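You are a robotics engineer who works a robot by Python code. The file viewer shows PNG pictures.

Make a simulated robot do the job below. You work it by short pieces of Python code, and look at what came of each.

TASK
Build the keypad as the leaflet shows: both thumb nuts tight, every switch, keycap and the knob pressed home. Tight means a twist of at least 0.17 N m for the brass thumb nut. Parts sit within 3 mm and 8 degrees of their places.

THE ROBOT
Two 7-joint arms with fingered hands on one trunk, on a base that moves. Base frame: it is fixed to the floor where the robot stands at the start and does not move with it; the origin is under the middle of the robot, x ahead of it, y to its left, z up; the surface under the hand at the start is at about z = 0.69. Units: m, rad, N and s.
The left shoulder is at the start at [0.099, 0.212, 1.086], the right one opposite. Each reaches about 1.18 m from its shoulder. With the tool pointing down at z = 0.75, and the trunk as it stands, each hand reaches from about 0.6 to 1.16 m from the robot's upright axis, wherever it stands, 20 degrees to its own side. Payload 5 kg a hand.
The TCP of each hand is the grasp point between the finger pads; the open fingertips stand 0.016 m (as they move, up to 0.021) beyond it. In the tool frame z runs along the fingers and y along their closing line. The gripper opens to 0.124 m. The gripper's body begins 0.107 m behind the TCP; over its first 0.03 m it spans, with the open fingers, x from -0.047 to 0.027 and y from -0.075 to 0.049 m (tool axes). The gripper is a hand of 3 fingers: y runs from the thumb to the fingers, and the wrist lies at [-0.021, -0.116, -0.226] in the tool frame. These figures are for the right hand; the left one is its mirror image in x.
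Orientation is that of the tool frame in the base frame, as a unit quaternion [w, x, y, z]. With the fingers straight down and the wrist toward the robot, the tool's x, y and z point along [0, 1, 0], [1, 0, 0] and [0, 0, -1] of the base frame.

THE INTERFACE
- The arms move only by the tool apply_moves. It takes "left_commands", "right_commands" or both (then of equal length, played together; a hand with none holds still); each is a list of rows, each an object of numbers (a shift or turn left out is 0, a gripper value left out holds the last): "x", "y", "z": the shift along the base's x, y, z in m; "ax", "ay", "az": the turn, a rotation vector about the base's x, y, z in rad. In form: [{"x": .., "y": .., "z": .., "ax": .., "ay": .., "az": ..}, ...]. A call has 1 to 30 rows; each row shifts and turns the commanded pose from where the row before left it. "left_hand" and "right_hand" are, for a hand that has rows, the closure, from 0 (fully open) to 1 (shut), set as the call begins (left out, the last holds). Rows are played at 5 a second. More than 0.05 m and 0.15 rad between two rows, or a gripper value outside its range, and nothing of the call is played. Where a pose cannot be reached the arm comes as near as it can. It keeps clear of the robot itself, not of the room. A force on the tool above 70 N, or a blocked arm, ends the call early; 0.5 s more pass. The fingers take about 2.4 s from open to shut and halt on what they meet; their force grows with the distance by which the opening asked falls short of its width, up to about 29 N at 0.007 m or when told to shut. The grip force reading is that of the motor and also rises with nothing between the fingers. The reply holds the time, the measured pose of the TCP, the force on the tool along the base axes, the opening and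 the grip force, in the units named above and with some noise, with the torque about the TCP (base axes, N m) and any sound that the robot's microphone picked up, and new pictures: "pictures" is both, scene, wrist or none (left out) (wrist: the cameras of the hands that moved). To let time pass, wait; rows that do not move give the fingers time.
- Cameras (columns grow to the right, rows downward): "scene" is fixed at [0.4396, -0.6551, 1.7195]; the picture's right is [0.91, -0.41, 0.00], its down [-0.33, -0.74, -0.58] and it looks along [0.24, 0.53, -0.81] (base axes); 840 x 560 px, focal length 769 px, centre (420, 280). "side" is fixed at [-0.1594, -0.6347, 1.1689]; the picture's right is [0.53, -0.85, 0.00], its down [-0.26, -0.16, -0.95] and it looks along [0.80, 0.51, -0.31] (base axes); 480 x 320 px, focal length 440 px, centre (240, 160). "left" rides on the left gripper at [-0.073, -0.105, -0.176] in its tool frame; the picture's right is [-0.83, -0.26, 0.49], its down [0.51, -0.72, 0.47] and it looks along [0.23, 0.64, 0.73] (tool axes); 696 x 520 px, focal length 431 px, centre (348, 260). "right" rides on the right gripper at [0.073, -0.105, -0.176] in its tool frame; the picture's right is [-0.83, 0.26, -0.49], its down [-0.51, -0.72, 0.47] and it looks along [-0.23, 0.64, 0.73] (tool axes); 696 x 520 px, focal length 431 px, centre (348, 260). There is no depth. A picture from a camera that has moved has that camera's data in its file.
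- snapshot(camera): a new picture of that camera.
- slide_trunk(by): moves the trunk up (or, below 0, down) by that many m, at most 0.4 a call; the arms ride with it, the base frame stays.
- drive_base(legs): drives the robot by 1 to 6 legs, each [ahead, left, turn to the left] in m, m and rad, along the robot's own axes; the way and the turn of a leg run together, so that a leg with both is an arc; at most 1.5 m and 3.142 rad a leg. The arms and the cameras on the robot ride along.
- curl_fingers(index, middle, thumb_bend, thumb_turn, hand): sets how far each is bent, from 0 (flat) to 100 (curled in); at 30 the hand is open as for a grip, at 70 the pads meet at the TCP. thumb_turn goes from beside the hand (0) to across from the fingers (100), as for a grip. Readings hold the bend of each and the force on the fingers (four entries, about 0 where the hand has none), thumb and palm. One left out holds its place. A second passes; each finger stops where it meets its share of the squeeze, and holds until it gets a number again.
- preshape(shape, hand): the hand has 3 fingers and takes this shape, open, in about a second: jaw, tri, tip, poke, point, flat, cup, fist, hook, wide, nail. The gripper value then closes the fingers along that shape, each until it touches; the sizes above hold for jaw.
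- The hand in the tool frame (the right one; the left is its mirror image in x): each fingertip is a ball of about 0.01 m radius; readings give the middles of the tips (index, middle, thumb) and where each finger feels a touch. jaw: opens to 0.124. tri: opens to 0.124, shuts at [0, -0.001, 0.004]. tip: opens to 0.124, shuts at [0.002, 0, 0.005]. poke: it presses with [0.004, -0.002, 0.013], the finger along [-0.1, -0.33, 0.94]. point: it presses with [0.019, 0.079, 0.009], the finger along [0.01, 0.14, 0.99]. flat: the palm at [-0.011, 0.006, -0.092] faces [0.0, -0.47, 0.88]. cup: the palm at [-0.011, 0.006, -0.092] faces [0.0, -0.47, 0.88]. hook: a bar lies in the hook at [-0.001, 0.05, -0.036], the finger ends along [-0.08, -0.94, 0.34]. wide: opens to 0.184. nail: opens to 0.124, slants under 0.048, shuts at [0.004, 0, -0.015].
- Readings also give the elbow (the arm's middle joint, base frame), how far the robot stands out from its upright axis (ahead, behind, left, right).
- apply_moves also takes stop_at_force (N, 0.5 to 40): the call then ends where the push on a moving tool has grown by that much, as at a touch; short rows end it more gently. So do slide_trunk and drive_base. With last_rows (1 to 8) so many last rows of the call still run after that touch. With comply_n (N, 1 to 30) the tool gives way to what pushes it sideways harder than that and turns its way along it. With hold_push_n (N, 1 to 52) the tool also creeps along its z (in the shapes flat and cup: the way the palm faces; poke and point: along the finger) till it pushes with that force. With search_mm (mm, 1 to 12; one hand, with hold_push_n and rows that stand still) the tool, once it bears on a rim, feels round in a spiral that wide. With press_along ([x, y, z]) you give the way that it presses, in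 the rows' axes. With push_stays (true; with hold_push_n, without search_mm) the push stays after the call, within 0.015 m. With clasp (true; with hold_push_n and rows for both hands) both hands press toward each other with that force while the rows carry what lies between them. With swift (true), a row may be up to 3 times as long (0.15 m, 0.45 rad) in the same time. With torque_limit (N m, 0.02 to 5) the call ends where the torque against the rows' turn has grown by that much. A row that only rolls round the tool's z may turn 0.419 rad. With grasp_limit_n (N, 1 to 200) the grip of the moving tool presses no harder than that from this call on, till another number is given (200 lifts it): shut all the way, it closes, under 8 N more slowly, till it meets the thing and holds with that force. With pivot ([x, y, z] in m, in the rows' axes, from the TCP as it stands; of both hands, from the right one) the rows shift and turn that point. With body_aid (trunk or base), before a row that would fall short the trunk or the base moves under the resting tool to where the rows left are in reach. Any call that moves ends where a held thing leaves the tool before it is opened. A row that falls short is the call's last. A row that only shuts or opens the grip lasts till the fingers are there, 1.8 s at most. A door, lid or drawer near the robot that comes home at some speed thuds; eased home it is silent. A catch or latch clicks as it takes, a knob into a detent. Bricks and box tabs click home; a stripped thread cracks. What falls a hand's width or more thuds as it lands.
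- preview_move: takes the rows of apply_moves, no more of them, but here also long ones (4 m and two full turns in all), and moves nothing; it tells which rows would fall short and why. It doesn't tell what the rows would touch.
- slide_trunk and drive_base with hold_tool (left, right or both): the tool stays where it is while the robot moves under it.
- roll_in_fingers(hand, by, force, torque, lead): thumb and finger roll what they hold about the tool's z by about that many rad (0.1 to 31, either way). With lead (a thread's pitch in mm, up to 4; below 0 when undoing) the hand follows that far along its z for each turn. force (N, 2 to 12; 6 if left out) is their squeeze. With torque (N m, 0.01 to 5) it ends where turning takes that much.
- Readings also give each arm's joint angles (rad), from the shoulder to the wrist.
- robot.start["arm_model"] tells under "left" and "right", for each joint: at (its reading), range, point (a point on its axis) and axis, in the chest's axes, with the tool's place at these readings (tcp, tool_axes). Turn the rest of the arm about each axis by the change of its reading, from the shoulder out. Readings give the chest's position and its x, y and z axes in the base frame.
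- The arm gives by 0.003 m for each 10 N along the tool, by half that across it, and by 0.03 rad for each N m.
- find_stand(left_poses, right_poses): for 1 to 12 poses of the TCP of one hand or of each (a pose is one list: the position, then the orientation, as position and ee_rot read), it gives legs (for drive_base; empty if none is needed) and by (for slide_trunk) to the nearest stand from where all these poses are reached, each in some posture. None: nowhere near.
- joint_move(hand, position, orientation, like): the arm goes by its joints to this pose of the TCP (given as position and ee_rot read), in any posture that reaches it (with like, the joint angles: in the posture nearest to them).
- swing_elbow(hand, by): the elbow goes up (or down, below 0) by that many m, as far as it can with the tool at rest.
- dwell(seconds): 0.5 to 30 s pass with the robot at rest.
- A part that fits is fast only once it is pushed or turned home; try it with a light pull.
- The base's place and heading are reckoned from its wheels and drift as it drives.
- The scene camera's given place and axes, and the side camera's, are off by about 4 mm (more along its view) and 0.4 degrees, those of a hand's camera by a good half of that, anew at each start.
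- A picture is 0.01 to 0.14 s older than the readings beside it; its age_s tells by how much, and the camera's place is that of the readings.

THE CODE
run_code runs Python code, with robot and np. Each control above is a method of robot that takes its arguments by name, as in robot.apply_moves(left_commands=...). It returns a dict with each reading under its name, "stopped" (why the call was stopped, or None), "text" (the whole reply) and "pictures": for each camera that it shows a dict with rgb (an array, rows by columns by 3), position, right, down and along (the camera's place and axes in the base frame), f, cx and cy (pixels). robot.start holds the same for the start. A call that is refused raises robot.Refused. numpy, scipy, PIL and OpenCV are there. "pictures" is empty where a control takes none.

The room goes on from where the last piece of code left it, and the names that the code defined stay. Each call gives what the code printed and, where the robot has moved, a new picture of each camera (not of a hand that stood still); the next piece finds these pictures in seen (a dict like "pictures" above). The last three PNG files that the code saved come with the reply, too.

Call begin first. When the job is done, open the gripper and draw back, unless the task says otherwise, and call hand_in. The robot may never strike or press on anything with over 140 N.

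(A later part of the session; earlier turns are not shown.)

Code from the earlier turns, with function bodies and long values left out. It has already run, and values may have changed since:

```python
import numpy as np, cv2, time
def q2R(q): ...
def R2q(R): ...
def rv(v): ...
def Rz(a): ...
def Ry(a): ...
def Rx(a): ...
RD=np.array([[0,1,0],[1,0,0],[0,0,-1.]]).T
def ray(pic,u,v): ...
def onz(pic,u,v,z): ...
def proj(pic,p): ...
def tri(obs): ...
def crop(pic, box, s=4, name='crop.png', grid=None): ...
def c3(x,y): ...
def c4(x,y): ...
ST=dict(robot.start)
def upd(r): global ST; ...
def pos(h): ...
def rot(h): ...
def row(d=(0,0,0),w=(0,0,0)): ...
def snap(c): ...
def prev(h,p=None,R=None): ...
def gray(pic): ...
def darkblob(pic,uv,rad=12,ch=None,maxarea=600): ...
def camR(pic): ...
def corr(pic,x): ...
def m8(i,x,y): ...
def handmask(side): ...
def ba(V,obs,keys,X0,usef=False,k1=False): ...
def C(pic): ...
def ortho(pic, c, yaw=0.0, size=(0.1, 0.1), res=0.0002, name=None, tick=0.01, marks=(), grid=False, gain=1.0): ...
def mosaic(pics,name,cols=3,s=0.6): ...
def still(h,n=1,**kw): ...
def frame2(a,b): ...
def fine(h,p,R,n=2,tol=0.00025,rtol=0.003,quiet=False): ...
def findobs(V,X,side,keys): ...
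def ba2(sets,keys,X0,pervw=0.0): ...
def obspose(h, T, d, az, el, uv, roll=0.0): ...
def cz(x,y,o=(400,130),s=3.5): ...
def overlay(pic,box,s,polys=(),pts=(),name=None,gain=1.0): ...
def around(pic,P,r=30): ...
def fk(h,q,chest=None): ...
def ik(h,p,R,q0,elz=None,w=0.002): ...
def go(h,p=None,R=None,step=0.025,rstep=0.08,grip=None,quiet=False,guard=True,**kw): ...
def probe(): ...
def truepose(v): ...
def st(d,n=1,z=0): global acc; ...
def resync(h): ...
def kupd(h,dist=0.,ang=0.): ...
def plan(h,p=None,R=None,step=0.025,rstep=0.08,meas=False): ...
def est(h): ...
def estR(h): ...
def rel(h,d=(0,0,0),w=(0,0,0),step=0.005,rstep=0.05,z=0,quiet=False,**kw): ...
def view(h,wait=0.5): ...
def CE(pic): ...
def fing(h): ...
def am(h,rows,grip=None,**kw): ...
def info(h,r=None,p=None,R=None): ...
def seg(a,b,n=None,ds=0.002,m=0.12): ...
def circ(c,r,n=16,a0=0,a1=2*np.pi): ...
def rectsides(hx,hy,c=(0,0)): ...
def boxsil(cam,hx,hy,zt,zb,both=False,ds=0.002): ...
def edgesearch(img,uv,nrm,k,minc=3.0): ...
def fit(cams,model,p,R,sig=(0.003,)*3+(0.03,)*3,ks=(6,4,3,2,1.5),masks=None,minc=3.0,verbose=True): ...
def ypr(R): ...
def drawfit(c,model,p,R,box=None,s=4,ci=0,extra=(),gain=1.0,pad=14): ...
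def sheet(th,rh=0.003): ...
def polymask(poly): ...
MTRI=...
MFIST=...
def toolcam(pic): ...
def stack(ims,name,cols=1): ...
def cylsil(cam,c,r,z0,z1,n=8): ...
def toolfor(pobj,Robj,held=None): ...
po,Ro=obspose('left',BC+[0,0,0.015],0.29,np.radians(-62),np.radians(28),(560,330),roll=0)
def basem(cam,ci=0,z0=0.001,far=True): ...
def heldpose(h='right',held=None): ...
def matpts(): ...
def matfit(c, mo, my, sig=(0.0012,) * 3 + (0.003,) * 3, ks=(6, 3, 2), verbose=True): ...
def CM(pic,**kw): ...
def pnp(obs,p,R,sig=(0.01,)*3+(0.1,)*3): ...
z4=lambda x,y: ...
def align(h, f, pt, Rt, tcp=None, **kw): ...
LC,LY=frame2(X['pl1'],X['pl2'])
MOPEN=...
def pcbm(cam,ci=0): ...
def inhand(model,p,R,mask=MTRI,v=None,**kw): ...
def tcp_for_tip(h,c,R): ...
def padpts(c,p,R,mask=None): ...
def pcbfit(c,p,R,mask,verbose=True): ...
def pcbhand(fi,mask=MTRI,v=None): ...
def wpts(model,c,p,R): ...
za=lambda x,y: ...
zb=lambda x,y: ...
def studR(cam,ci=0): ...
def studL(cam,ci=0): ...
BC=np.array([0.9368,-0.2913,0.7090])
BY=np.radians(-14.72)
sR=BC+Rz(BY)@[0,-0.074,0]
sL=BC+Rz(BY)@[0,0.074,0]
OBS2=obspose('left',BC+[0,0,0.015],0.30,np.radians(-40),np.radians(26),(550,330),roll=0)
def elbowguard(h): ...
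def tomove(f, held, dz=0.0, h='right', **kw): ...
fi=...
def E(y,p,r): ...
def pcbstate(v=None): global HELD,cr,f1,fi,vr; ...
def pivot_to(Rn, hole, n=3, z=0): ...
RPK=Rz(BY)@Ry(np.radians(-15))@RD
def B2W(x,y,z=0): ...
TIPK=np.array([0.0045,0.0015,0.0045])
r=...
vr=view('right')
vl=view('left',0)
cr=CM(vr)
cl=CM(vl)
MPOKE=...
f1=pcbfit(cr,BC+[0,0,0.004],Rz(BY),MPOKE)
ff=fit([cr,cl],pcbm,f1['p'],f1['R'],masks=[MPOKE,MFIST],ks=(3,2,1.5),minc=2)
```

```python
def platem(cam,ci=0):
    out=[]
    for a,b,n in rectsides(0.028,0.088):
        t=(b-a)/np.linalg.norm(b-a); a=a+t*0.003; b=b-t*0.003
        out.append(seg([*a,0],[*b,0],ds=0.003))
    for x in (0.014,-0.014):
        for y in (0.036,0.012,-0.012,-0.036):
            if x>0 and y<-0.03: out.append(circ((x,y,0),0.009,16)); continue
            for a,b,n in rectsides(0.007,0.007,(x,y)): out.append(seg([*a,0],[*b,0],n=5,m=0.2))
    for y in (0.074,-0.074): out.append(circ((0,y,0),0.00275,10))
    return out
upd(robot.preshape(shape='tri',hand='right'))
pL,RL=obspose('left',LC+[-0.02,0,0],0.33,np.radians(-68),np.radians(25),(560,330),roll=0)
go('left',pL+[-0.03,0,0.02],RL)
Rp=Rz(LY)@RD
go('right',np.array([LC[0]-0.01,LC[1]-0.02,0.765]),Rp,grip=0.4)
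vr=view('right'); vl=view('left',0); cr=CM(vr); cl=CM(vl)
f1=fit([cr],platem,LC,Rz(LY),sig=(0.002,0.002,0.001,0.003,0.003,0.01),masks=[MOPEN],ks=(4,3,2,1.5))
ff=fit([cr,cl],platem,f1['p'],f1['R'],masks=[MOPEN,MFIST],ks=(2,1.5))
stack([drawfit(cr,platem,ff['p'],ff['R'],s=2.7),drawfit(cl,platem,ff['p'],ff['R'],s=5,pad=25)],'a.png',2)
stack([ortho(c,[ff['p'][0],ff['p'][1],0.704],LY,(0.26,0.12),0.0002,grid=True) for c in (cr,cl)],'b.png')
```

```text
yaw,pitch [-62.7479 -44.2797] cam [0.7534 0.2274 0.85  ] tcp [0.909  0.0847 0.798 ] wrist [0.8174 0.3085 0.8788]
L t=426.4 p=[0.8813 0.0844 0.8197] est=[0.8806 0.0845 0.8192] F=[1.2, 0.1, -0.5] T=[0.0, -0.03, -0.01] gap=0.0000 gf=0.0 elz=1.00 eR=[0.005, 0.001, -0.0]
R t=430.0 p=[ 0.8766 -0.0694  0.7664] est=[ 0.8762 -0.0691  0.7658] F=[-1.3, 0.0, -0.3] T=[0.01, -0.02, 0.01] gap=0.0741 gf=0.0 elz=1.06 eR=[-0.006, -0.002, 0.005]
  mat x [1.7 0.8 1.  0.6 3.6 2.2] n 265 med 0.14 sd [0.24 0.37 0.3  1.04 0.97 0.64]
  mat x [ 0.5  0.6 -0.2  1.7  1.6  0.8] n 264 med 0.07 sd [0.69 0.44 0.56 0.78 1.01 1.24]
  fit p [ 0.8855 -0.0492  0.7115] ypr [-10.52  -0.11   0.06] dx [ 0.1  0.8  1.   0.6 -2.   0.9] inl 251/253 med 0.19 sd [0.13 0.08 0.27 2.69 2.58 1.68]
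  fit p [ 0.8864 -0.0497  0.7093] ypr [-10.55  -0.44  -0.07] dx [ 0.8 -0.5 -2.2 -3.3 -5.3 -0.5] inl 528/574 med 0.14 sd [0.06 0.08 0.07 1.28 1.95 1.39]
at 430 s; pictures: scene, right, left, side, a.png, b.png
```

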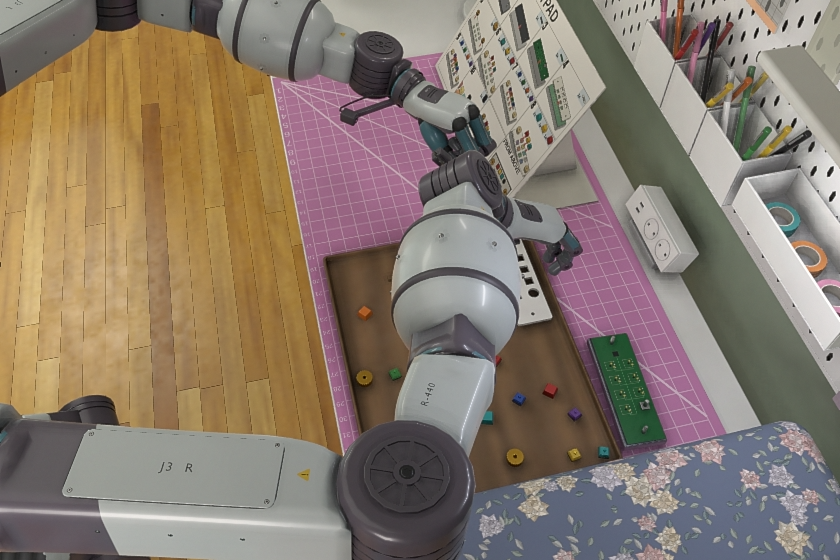

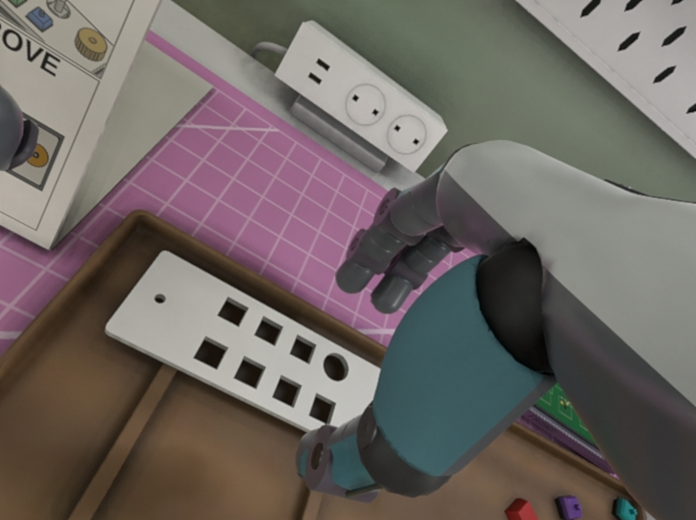

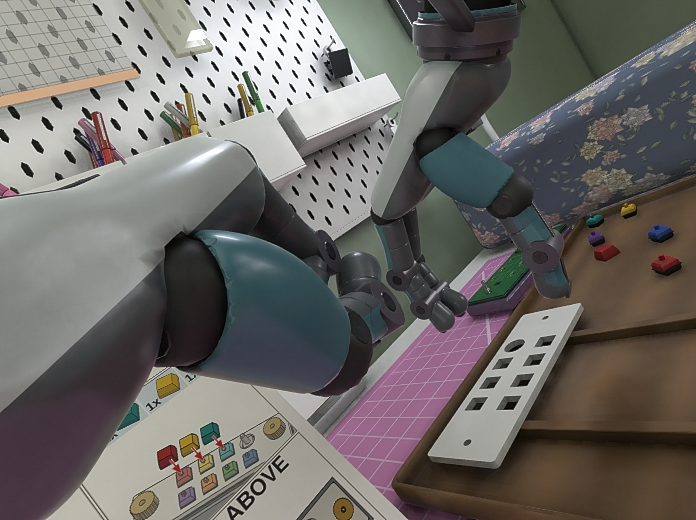

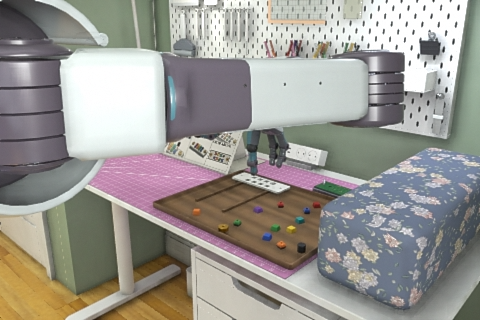

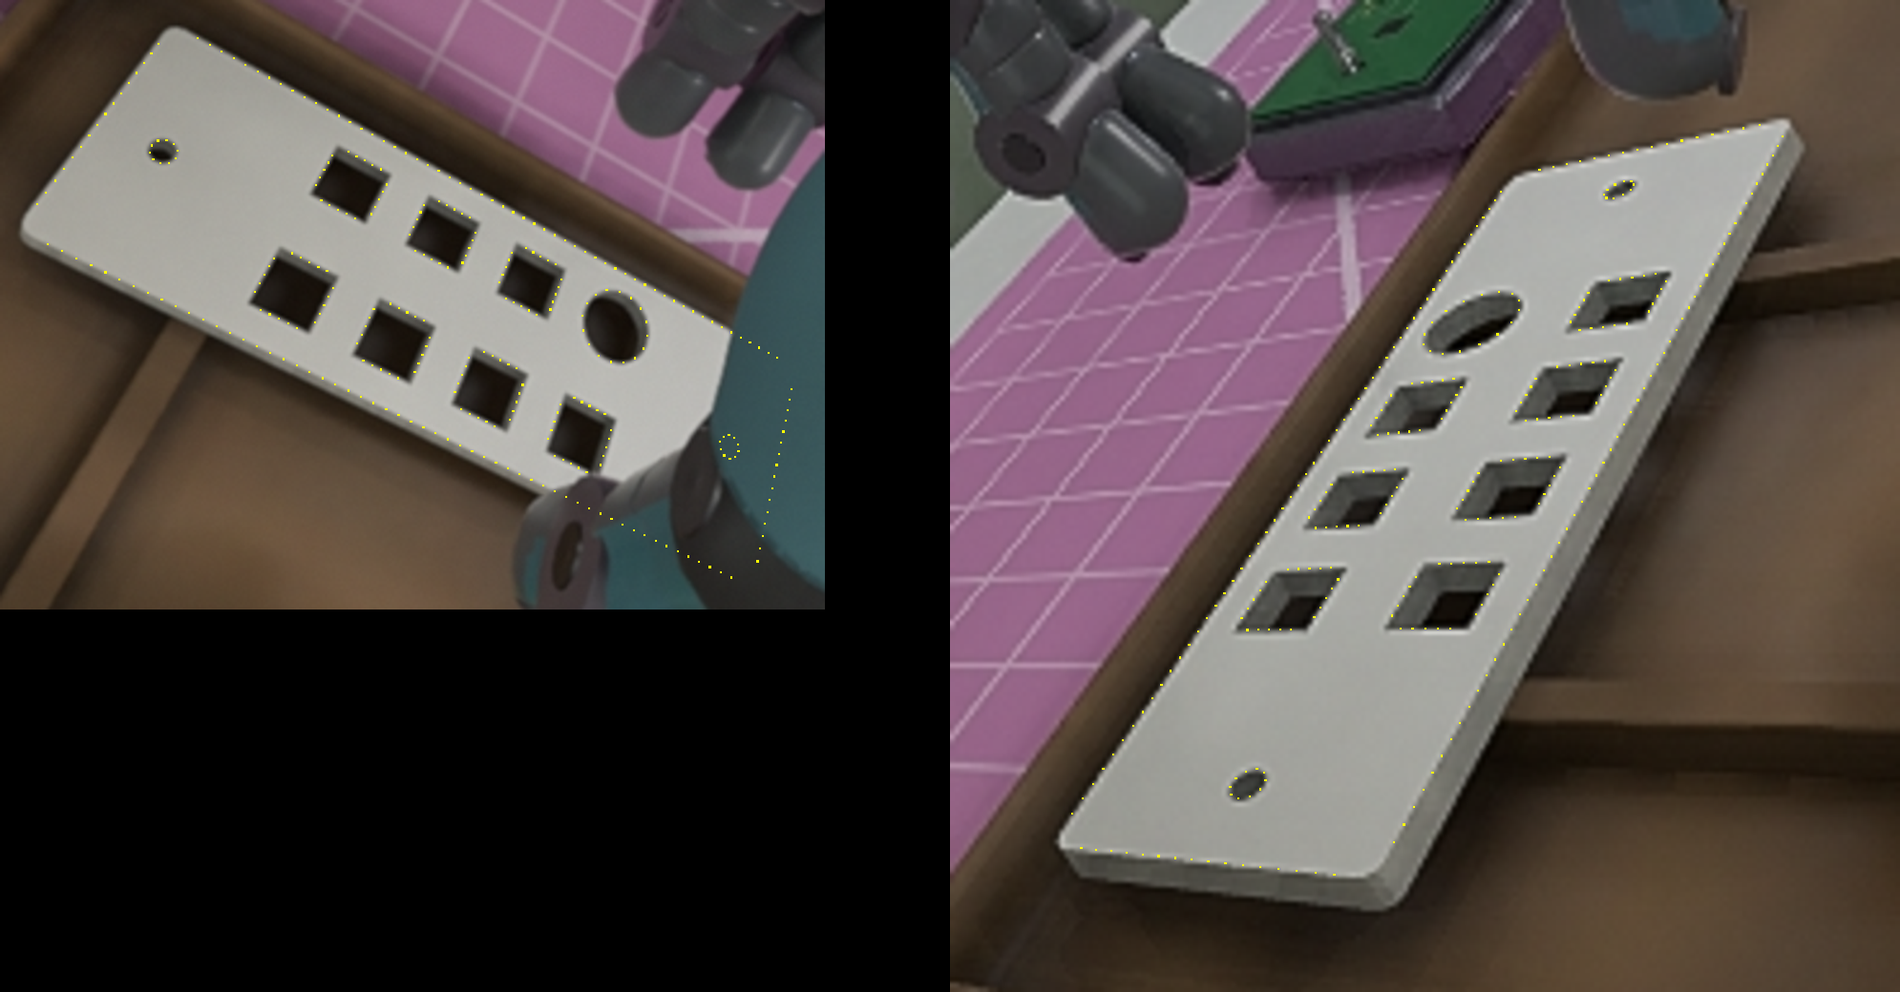

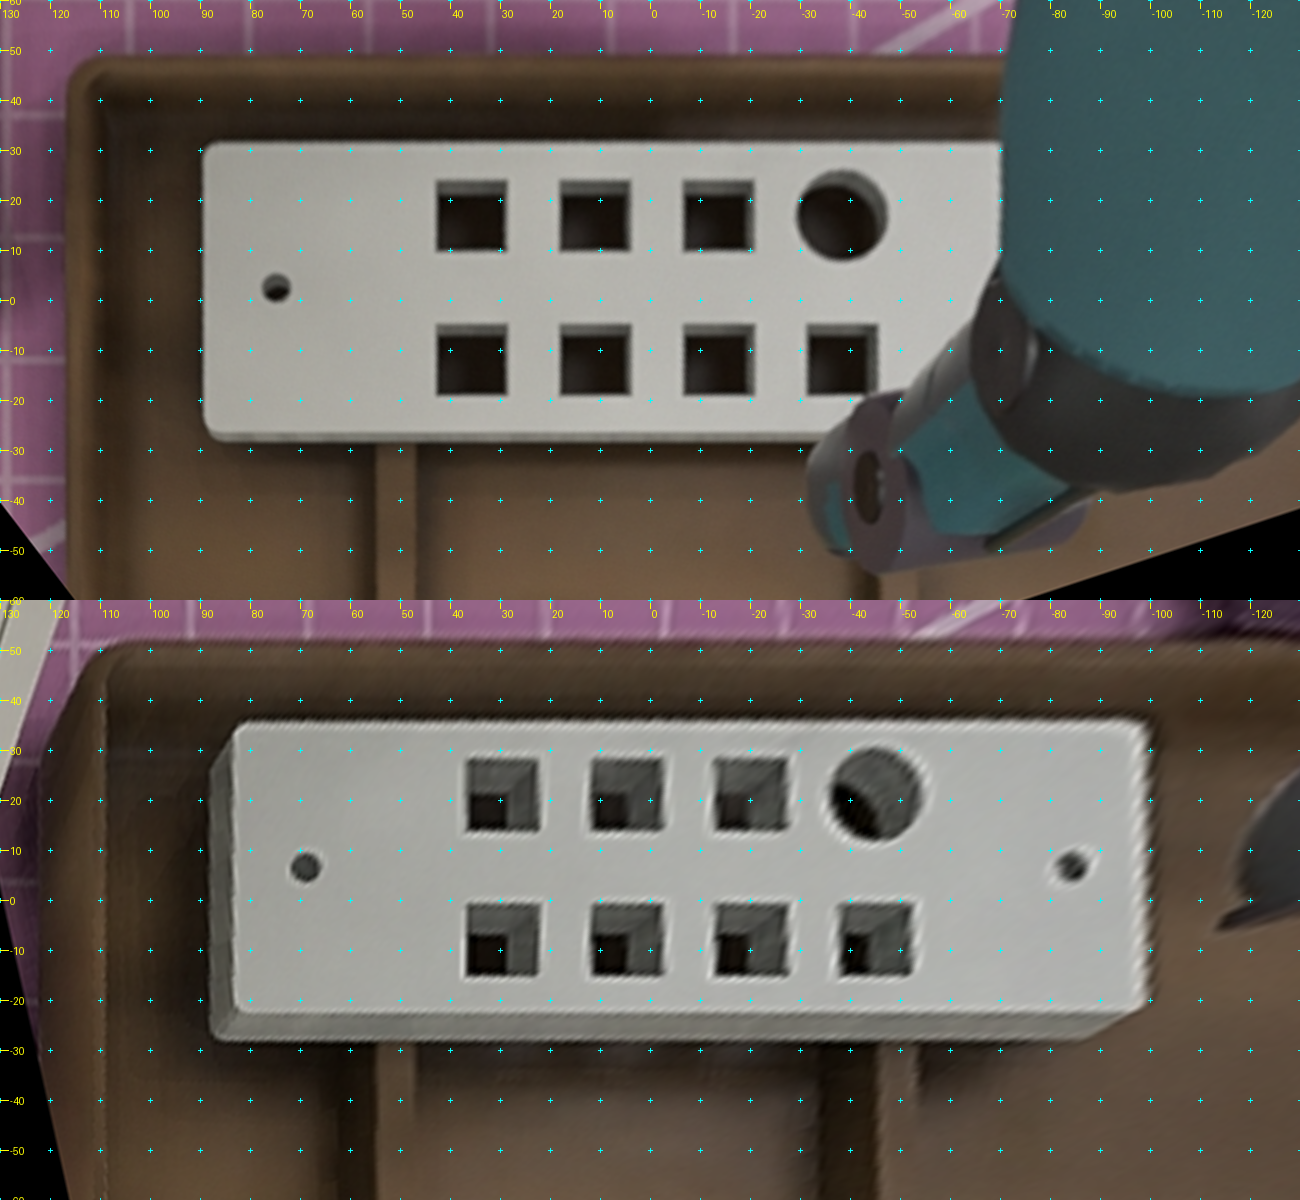

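```python
LC=ff['p'].copy(); LC[2]=0.7100; LC[0]-=0.0003; LY=np.radians(-10.55)
still('right',2,grip=0.6); t=np.array(ST['right_fingertips']); print(t)
ty=t[:2,1].mean()
p=LC+Rz(LY)@np.array([-0.014-ty,0,0])
go('right',p+[0,0,0.035],Rp,step=0.012,quiet=True)
go('right',p+[0,0,0.02],Rp,step=0.005)
r=rel('right',(0,0,-0.012),step=0.0012,stop_at_force=2); fing('right')
v1=view('left',0)
r=rel('right',Rz(LY)@np.array([-0.024,0,0]),step=0.003,stop_at_force=8); fing('right')
rel('right',Rz(LY)@np.array([0.001,0,0.018]),step=0.005,quiet=True)
LC=LC+Rz(LY)@np.array([-0.022,0,0])
go('right',LC+[0,0,0.03],Rp,step=0.01,grip=0.46)
vr=view('right'); vl=view('left',0)
stack([crop(v1,(400,280,600,480),4,None),crop(vl,(400,280,600,480),4,None)],'a.png',2)
```

```text
[[ 0.0114  0.0357  0.0048]
 [-0.0122  0.0339  0.0047]
 [ 0.0005 -0.0352  0.0038]]
R t=434.6 p=[ 0.8377 -0.0409  0.7291] est=[ 0.838  -0.0408  0.7297] F=[-0.6, -0.1, -0.8] T=[0.0, 0.01, 0.02] gap=0.0497 gf=0.0 elz=1.04 eR=[-0.003, 0.0, -0.002]
R t=437.1 p=[ 0.8392 -0.0408  0.7218] est=[ 0.838  -0.0408  0.7218] F=[1.0, 0.5, -0.3] T=[0.03, 0.01, 0.0] gap=0.0499 gf=0.0 elz=1.04 STOPPED: stopped in row 10 (right hand): the force on the tool changed by as much as was asked |right_touch: [[0.017, 0.0338, 0.0107], [-0.0179, 0.0409, 0.0102], None] |stopped in row 10 (right hand): the force on the tool changed by as much as was asked; the commanded pose now lies on the row's line, as far along as the tool got
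  tips [[0.0115, 0.0336, 0.0048], [-0.0115, 0.0342, 0.005], [0.0005, -0.0352, 0.0038]] forces [0.3, 0.4, 0.0, 0.1, 0.1, 0.1] gap 0.0499 gf 0.0
R t=439.2 p=[ 0.8154 -0.0359  0.7216] est=[ 0.8147 -0.0362  0.7217] F=[-0.9, 0.7, -0.2] T=[0.03, -0.04, 0.0] gap=0.0497 gf=0.1 elz=1.04
  tips [[0.0121, 0.0347, 0.0051], [-0.0114, 0.0342, 0.0051], [0.0005, -0.0352, 0.0038]] forces [0.3, 0.1, 0.0, 0.0, 0.0, 0.1] gap 0.0497 gf 0.1
R t=441.9 p=[ 0.8643 -0.0474  0.7398] est=[ 0.8644 -0.0462  0.7399] F=[-0.3, 0.6, 0.3] T=[-0.01, 0.0, 0.02] gap=0.0639 gf=0.2 elz=1.05 eR=[-0.001, 0.002, -0.002]
at 442 s; pictures: scene, right, side, a.png
```

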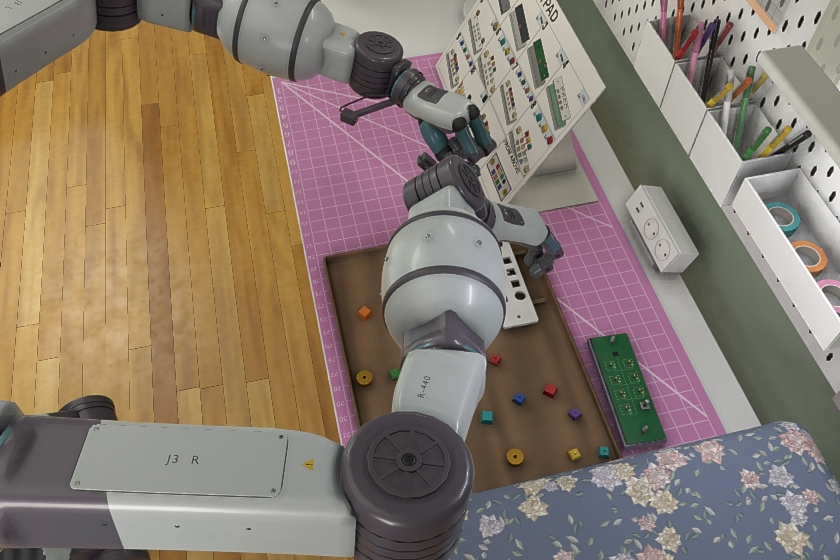

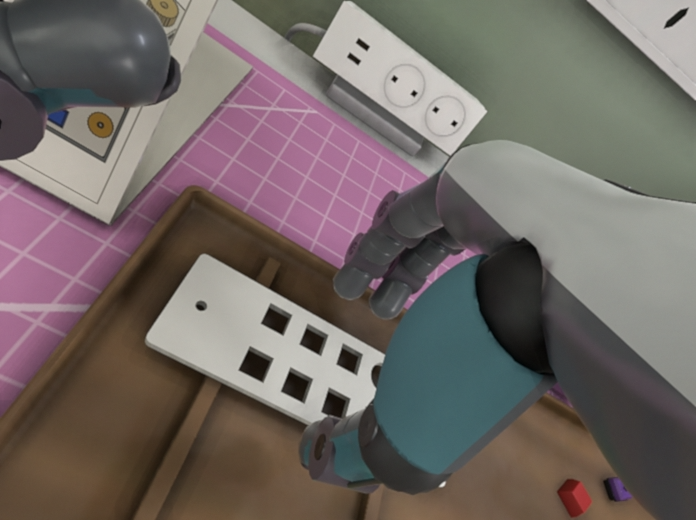

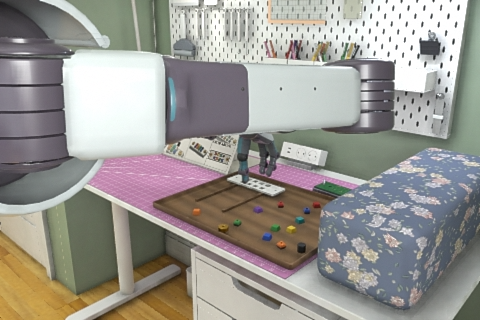

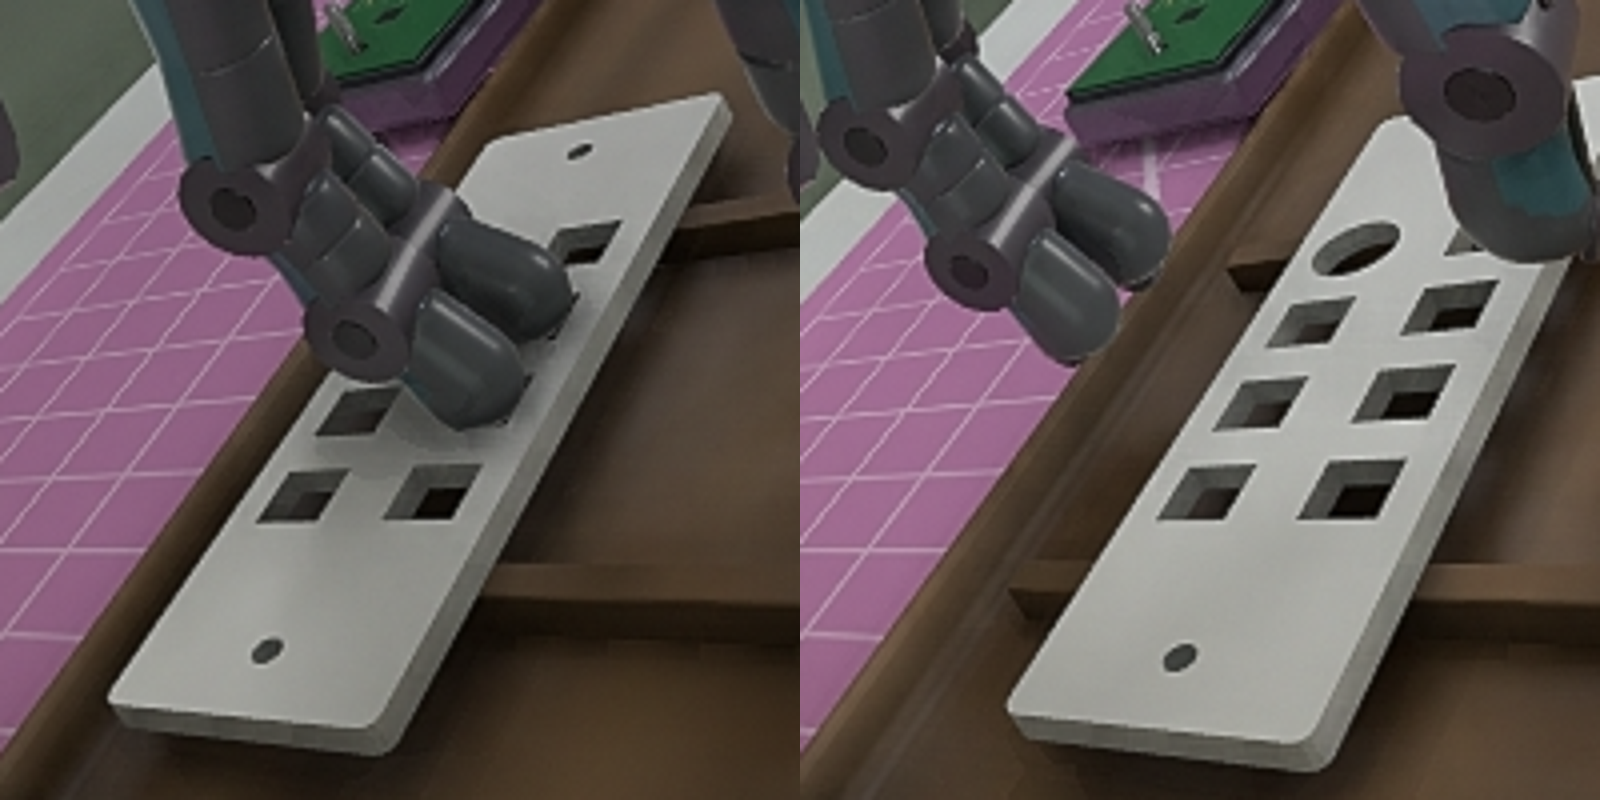

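```python
def search_fit(c,model,p,R,mask,rng=0.004,**kw):
    best=None
    for dx in (0,-rng,rng):
        for dy in (0,-rng,rng):
            f=fit([c],model,p+R@np.array([dx,dy,0]),R,masks=[mask],verbose=False,**kw)
            if best is None or f['inl']>best['inl']: best=f
            if best['inl']>0.85*best['n']: return best
    return best
def platehand(fi,mask=MTRI,v=None,rng=0.003):
    v=v or view('right',0); f=search_fit(toolcam(v),platem,fi['p'],fi['R'],mask,rng,ks=(4,3,2,1.5))
    print('  t=%.1f inhand'%ST['time_s'],np.round(f['p']*1000,2),'ypr',np.round(ypr(RD@f['R']),2),'inl %d/%d'%(f['inl'],f['n']),'gap',ST['right_finger_gap'])
    return f
Rt=estR('right'); fi=platehand(dict(p=Rt.T@(LC-est('right')),R=Rt.T@Rz(LY)),MOPEN,vr)
HG=(np.array([0,-0.0008,0.0026]),RD)
def flat(f):
    # keep only the yaw of a thing that lies flat
    Rt=estR('right'); Rw=Rt@f['R']; return dict(p=f['p'],R=Rt.T@Rz(np.radians(ypr(Rw)[0])))
fi,r=tomove(flat(fi),HG,0.007,step=0.005,stop_at_force=3)
fi=platehand(fi,MOPEN,view('right',0.5))
fi,r=tomove(flat(fi),HG,0.0,step=0.0012,stop_at_force=3); fing('right')
fi=platehand(fi,MOPEN,view('right',0.5))
```

```text
t=442.4 inhand [ 0.97 -0.61 28.2 ] ypr [-0.08 -0.3   0.38] inl 197/197 gap 0.0639
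  tool move [ 0.97  0.18 18.6 ] [-0.0006  0.0007  0.0014]
R t=443.5 p=[ 0.8654 -0.0455  0.7217] est=[ 0.8649 -0.0454  0.7214] F=[0.7, 0.1, 0.5] T=[0.02, -0.02, 0.0] gap=0.0639 gf=0.1 elz=1.04
  t=444.0 inhand [ 0.3  -2.04 10.08] ypr [-0.18 -0.14  0.24] inl 175/175 gap 0.0639
  tool move [ 0.29 -1.24  7.48] [0.0001 0.001  0.0031]
R t=445.8 p=[ 0.864  -0.046   0.7133] est=[ 0.8638 -0.0451  0.7138] F=[0.4, 0.0, -0.3] T=[0.0, -0.03, -0.01] gap=0.0640 gf=0.0 elz=1.03
  tips [[0.0124, 0.0435, 0.004], [-0.0118, 0.0427, 0.0046], [0.0, -0.0434, 0.0045]] forces [0.2, 0.1, 0.0, 0.1, 0.0, 0.0] gap 0.064 gf 0.0
  t=446.3 inhand [-0.14 -0.73  1.7 ] ypr [-0.23 -0.23  0.07] inl 162/162 gap 0.064
at 446 s; pictures: scene, right, side
```

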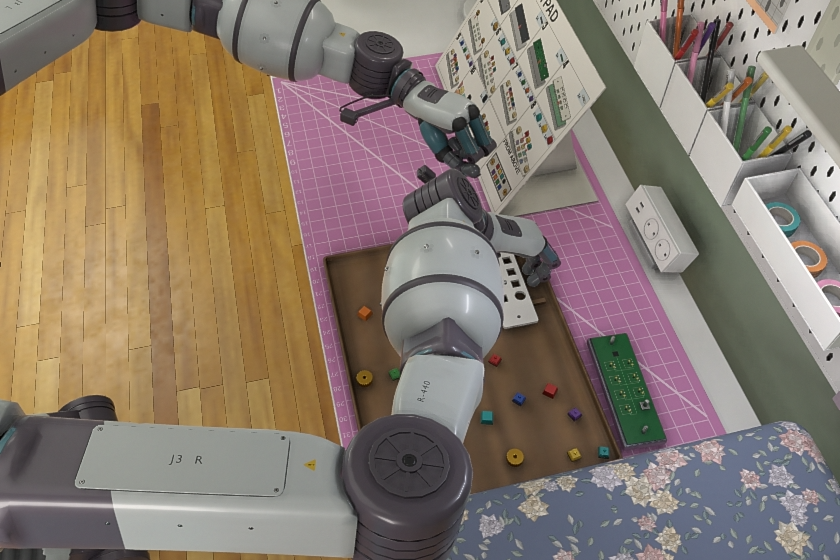

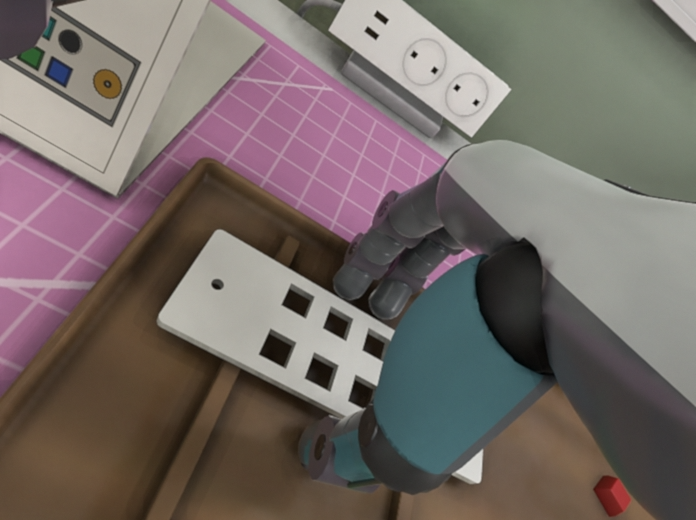

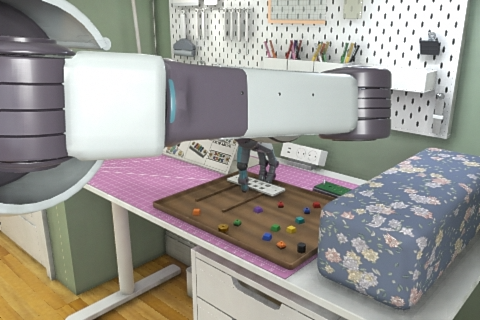

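```python
rel('right',(0,0,-0.001),z=1)
r=still('right',4,grip=1.0,grasp_limit_n=10); info('right',r); fing('right')
fi=platehand(fi)
r=rel('right',(0,0,0.006),step=0.002)
for i in range(3):
    fi=platehand(fi); r=upd(robot.dwell(seconds=1.0)); print('   ',r.get('right_touch'),r.get('right_mean force'))
```

```text
R t=446.9 p=[ 0.8641 -0.0462  0.7131] est=[ 0.8639 -0.0454  0.7129] F=[-1.1, 0.4, 1.2] T=[0.02, -0.04, -0.02] gap=0.0669 gf=0.1 elz=1.03 |right_touch: [[0.0182, 0.0456, 0.0156], None, [0.0048, -0.0499, 0.016]]
R t=448.2 p=[ 0.8641 -0.0462  0.7133] est=[ 0.8639 -0.0454  0.7129] F=[0.4, -0.7, 2.1] T=[0.04, -0.04, 0.0] gap=0.0525 gf=9.6 elz=1.04 |left_mean force: [-0.01, 0.07, 0.37] |right_mean force: [0.58, -0.01, 2.4] |right_touch: [[0.0149, 0.031, 0.0099], [-0.0122, 0.0255, 0.0043], [0.001, -0.032, 0.0056]]
  tips [[0.0118, 0.0355, 0.0051], [-0.0118, 0.0346, 0.0034], [0.0007, -0.0381, 0.0033]] forces [3.5, 2.3, 0.0, 0.1, 5.2, 0.0] gap 0.0525 gf 9.6
  t=448.2 inhand [-0.03 -2.18  1.67] ypr [-0.44  0.02  0.01] inl 170/170 gap 0.0525
R t=449.2 p=[ 0.8642 -0.0454  0.7178] est=[ 0.8639 -0.0454  0.7187] F=[0.5, 0.0, -0.7] T=[0.0, -0.04, -0.01] gap=0.0503 gf=10.0 elz=1.03 |right_touch: [[0.0117, 0.0259, 0.0049], [-0.012, 0.0258, 0.004], [0.0001, -0.0302, 0.0038]]
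  t=449.2 inhand [-0.2  -2.21  1.65] ypr [-0.26 -0.29  0.14] inl 170/170 gap 0.0503
    [[0.0126, 0.026, 0.0053], [-0.0119, 0.0266, 0.004], [0.0, -0.0305, 0.0035]] [0.09, -0.11, -0.47]
  t=450.2 inhand [-0.2  -2.21  1.64] ypr [-0.26 -0.29  0.15] inl 170/170 gap 0.0503
    [[0.0123, 0.0262, 0.0046], [-0.0121, 0.026, 0.0042], [0.0, -0.0298, 0.0048]] [-0.12, -0.03, -0.28]
  t=451.2 inhand [-0.2  -2.21  1.65] ypr [-0.26 -0.3   0.15] inl 170/170 gap 0.0503
    [[0.0126, 0.0269, 0.0042], [-0.0127, 0.0264, 0.0048], [0.0014, -0.0289, 0.0028]] [0.17, -0.13, -0.28]
at 452 s; pictures: scene, right, side
```

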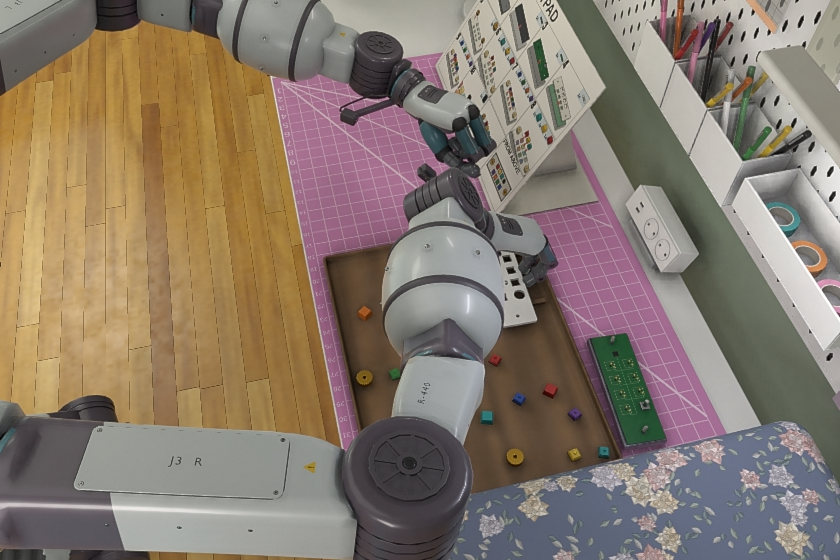

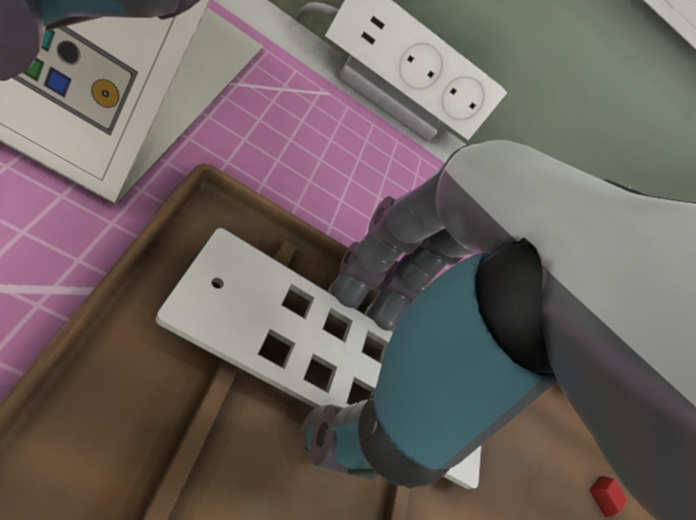

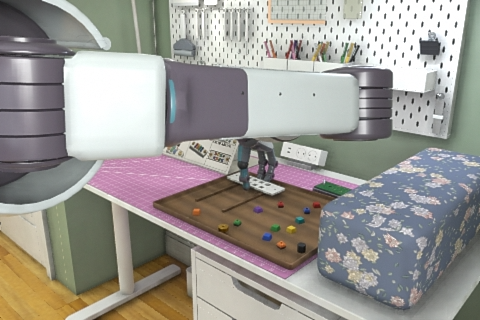

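```python
HELD=(fi['p']+np.array([0,0.0004,0.001]),fi['R'])
hp,hR=heldpose()
p,R=toolfor([hp[0],hp[1],0.758],hR); go('right',p,R,step=0.01,quiet=True)
p,R=toolfor([BC[0],BC[1],0.758],Rz(BY)); go('right',p,R,step=0.022,rstep=0.03,quiet=True)
go('left',np.array([0.85,-0.03,0.83]),OBS2[1],step=0.025,rstep=0.1,quiet=True)
OBS3=(OBS2[0]+[-0.005,0.03,0],OBS2[1])
go('left',*OBS3,step=0.02)
p,R=toolfor([BC[0],BC[1],0.741],Rz(BY)); go('right',p,R,step=0.004,rstep=0.02,stop_at_force=2)
def platestate(wait=0.5,show=False):
    global vr,vl,cr,cl,fi,ff
    vr=view('right',wait); vl=view('left',0); cr=CM(vr,verbose=show); cl=CM(vl,verbose=show)
    fi=platehand(fi,MTRI,vr)
    tc=toolcam(vr); Rw=camR(cr)@camR(tc).T; tw=cr['position']-Rw@tc['position']
    ff=fit([cr,cl],platem,tw+Rw@(fi['p']+[0,0.0004,0.001]),Rw@fi['R'],masks=[MTRI,MFIST],ks=(3,2,1.5),verbose=show); ff['tcp']=tw
    print('     ypr',np.round(ypr(ff['R']),2),'bottom L-stud',np.round((ff['p']+ff['R']@[0,0.074,-0.005]-sL)*1000,1),'R-stud',np.round((ff['p']+ff['R']@[0,-0.074,-0.005]-sR)*1000,1),'F',ST['right_wrist_force'],ST['right_ft_torque'])
platestate(show=True)
bx=(410,200,696,490)
stack([drawfit(cr,platem,ff['p'],ff['R'],s=2.7,extra=[wpts(basem,cr,BC,Rz(BY))]),drawfit(cl,platem,ff['p'],ff['R'],bx,3.3,gain=1.3,extra=[wpts(basem,cl,BC,Rz(BY))])],'a.png',2)
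```

```text
(resync left [ 2.2  2.7 -3.1] [ 0.001  0.003 -0.002] )
L t=460.7 p=[ 0.9297 -0.141   0.7954] est=[ 0.9297 -0.141   0.7954] F=[0.7, 0.7, 0.7] T=[0.0, 0.0, 0.0] gap=0.0000 gf=0.2 elz=0.93 eR=[0.001, 0.003, -0.002] |right_touch: [[0.0131, 0.0259, 0.004], [-0.0121, 0.027, 0.0043], [0.0003, -0.0305, 0.0033]]
R t=462.1 p=[ 0.9405 -0.2893  0.7432] est=[ 0.9394 -0.2906  0.7435] F=[0.4, -0.2, -0.7] T=[0.02, 0.01, 0.01] gap=0.0500 gf=9.8 elz=1.05 eR=[-0.003, -0.004, -0.001] |right_touch: [[0.0127, 0.0258, 0.0053], [-0.0127, 0.0262, 0.004], [0.0001, -0.0304, 0.0037]]
  mat x [ 2.2 -0.4 -1.   1.   0.3  0.5] n 155 med 0.14 sd [0.29 0.3  0.27 1.08 1.29 0.62]
  mat x [0.8 0.4 0.3 1.  1.9 1.4] n 151 med 0.07 sd [0.3  0.4  0.47 1.04 1.19 1.04]
  t=462.6 inhand [-0.11 -2.39  1.99] ypr [-0.48 -0.42  0.67] inl 168/169 gap 0.05
  fit p [ 0.9395 -0.2894  0.7394] ypr [-15.23  -0.61   0.14] dx [-0.1 -0.1  0.2 -6.2 -2.4 -3.7] inl 419/491 med 0.16 sd [0.07 0.07 0.06 1.1  1.83 1.36]
     ypr [-15.23  -0.61   0.14] bottom L-stud [ 3.4  1.8 25.6] R-stud [ 2.1  2.1 25.2] F [-1.1, -0.2, -0.6] [0.01, 0.01, -0.05]
at 463 s; pictures: scene, right, left, side, a.png
```

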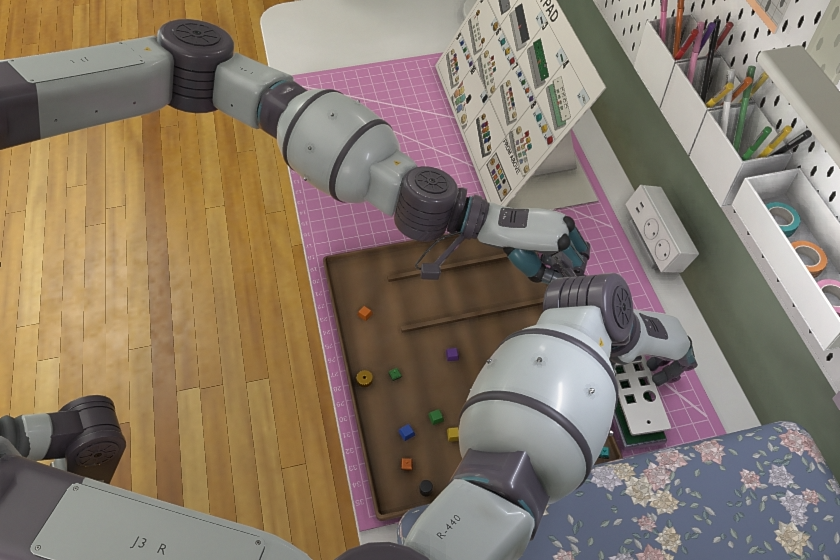

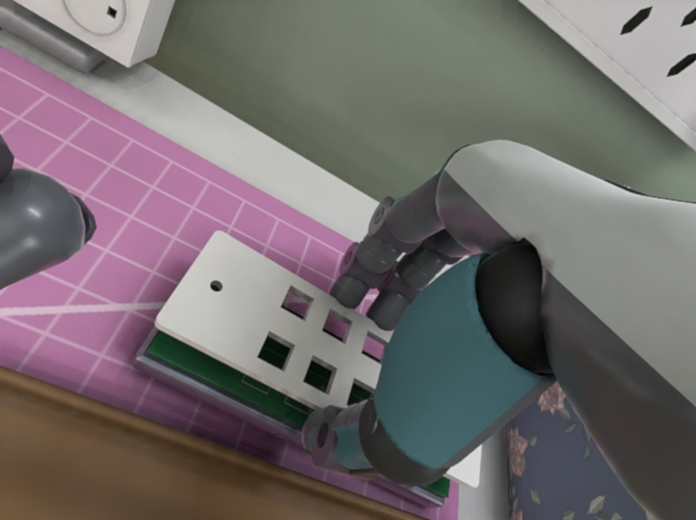

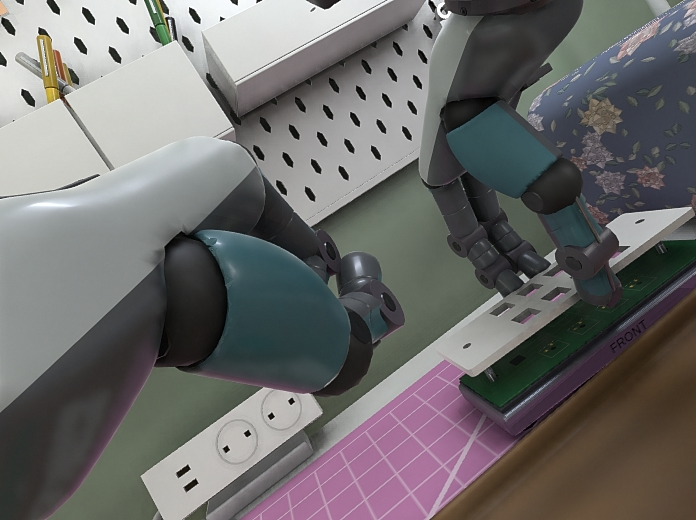

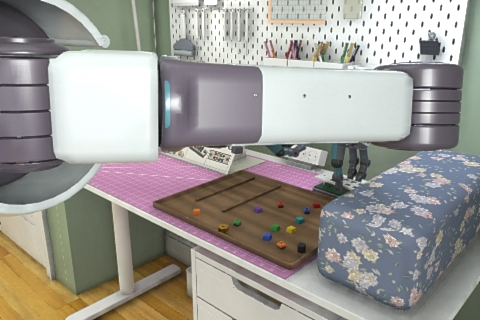

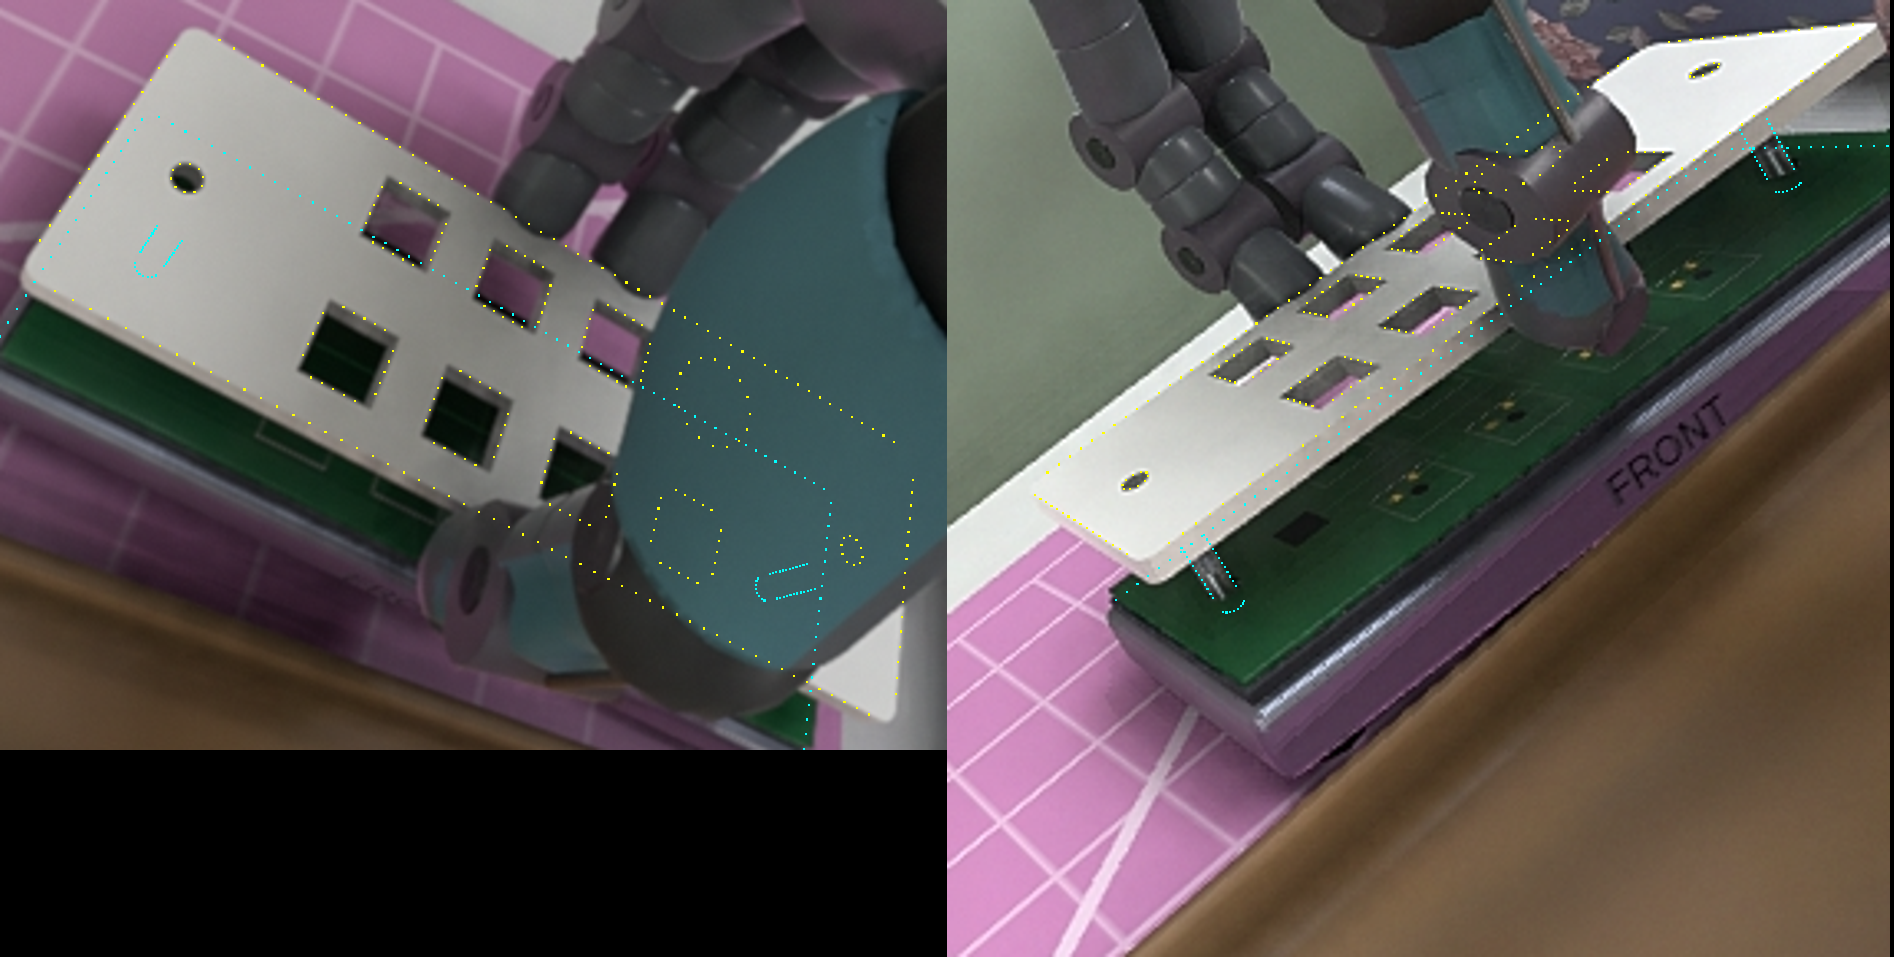

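```python
for i in range(5):
    align('right',ff,[BC[0],BC[1],BC[2]+0.0218+0.005],Rz(BY),tcp=ff['tcp'],quiet=True,z=1)
    platestate()
    e=[(ff['p']+ff['R']@[0,y,-0.005]-s_)[:2] for y,s_ in ((0.074,sL),(-0.074,sR))]
    if max(np.linalg.norm(x) for x in e)<0.00035: break
```

```text
align d [-2.67 -1.93 -3.59] w [0.0003 0.011  0.0089]
  t=463.8 inhand [-0.12 -2.39  1.99] ypr [-0.49 -0.44  0.66] inl 169/169 gap 0.05
     ypr [-14.76  -0.06  -0.3 ] bottom L-stud [-0.5  0.4 21.8] R-stud [-0.5  0.4 22.6] F [1.7, 0.2, -0.3] [0.03, 0.0, -0.02]
  align d [ 0.5  -0.43 -0.38] w [ 0.0053 -0.0003  0.0006]
  t=464.7 inhand [-0.12 -2.4   1.99] ypr [-0.5  -0.43  0.66] inl 169/169 gap 0.05
     ypr [-14.75  -0.07  -0.29] bottom L-stud [ 0.5 -0.  21.6] R-stud [ 0.4  0.  22.3] F [-0.6, 0.0, -0.5] [0.01, 0.02, 0.01]
  align d [-0.45 -0.04 -0.13] w [ 0.0053 -0.0001  0.0006]
  t=465.7 inhand [-0.12 -2.41  1.98] ypr [-0.5  -0.44  0.67] inl 169/169 gap 0.05
     ypr [-14.73   0.35   0.3 ] bottom L-stud [ 0.3  0.3 22.1] R-stud [ 0.3  0.3 21.4] F [0.9, -0.2, -0.7] [0.0, -0.03, 0.0]
  align d [-0.31 -0.24  0.07] w [-0.0066 -0.0046  0.0003]
  t=466.8 inhand [-0.11 -2.41  1.97] ypr [-0.49 -0.42  0.67] inl 169/169 gap 0.05
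     ypr [-14.75  -0.14   0.21] bottom L-stud [ 0.3 -0.8 22.2] R-stud [ 0.2 -0.8 21.6] F [-0.4, 0.6, -0.9] [0.01, 0.0, -0.02]
  align d [-0.22  0.83 -0.09] w [-0.003   0.0033  0.0006]
  t=468.0 inhand [ 0.15 -2.11  2.4 ] ypr [-0.13  0.23 -0.64] inl 170/171 gap 0.0487
     ypr [-14.38   0.67  -1.56] bottom L-stud [-0.6  0.6 19.4] R-stud [ 0.3  0.4 23.4] F [0.8, 0.3, -1.5] [0.0, 0.04, -0.02]
at 468 s; pictures: scene, right, side
```

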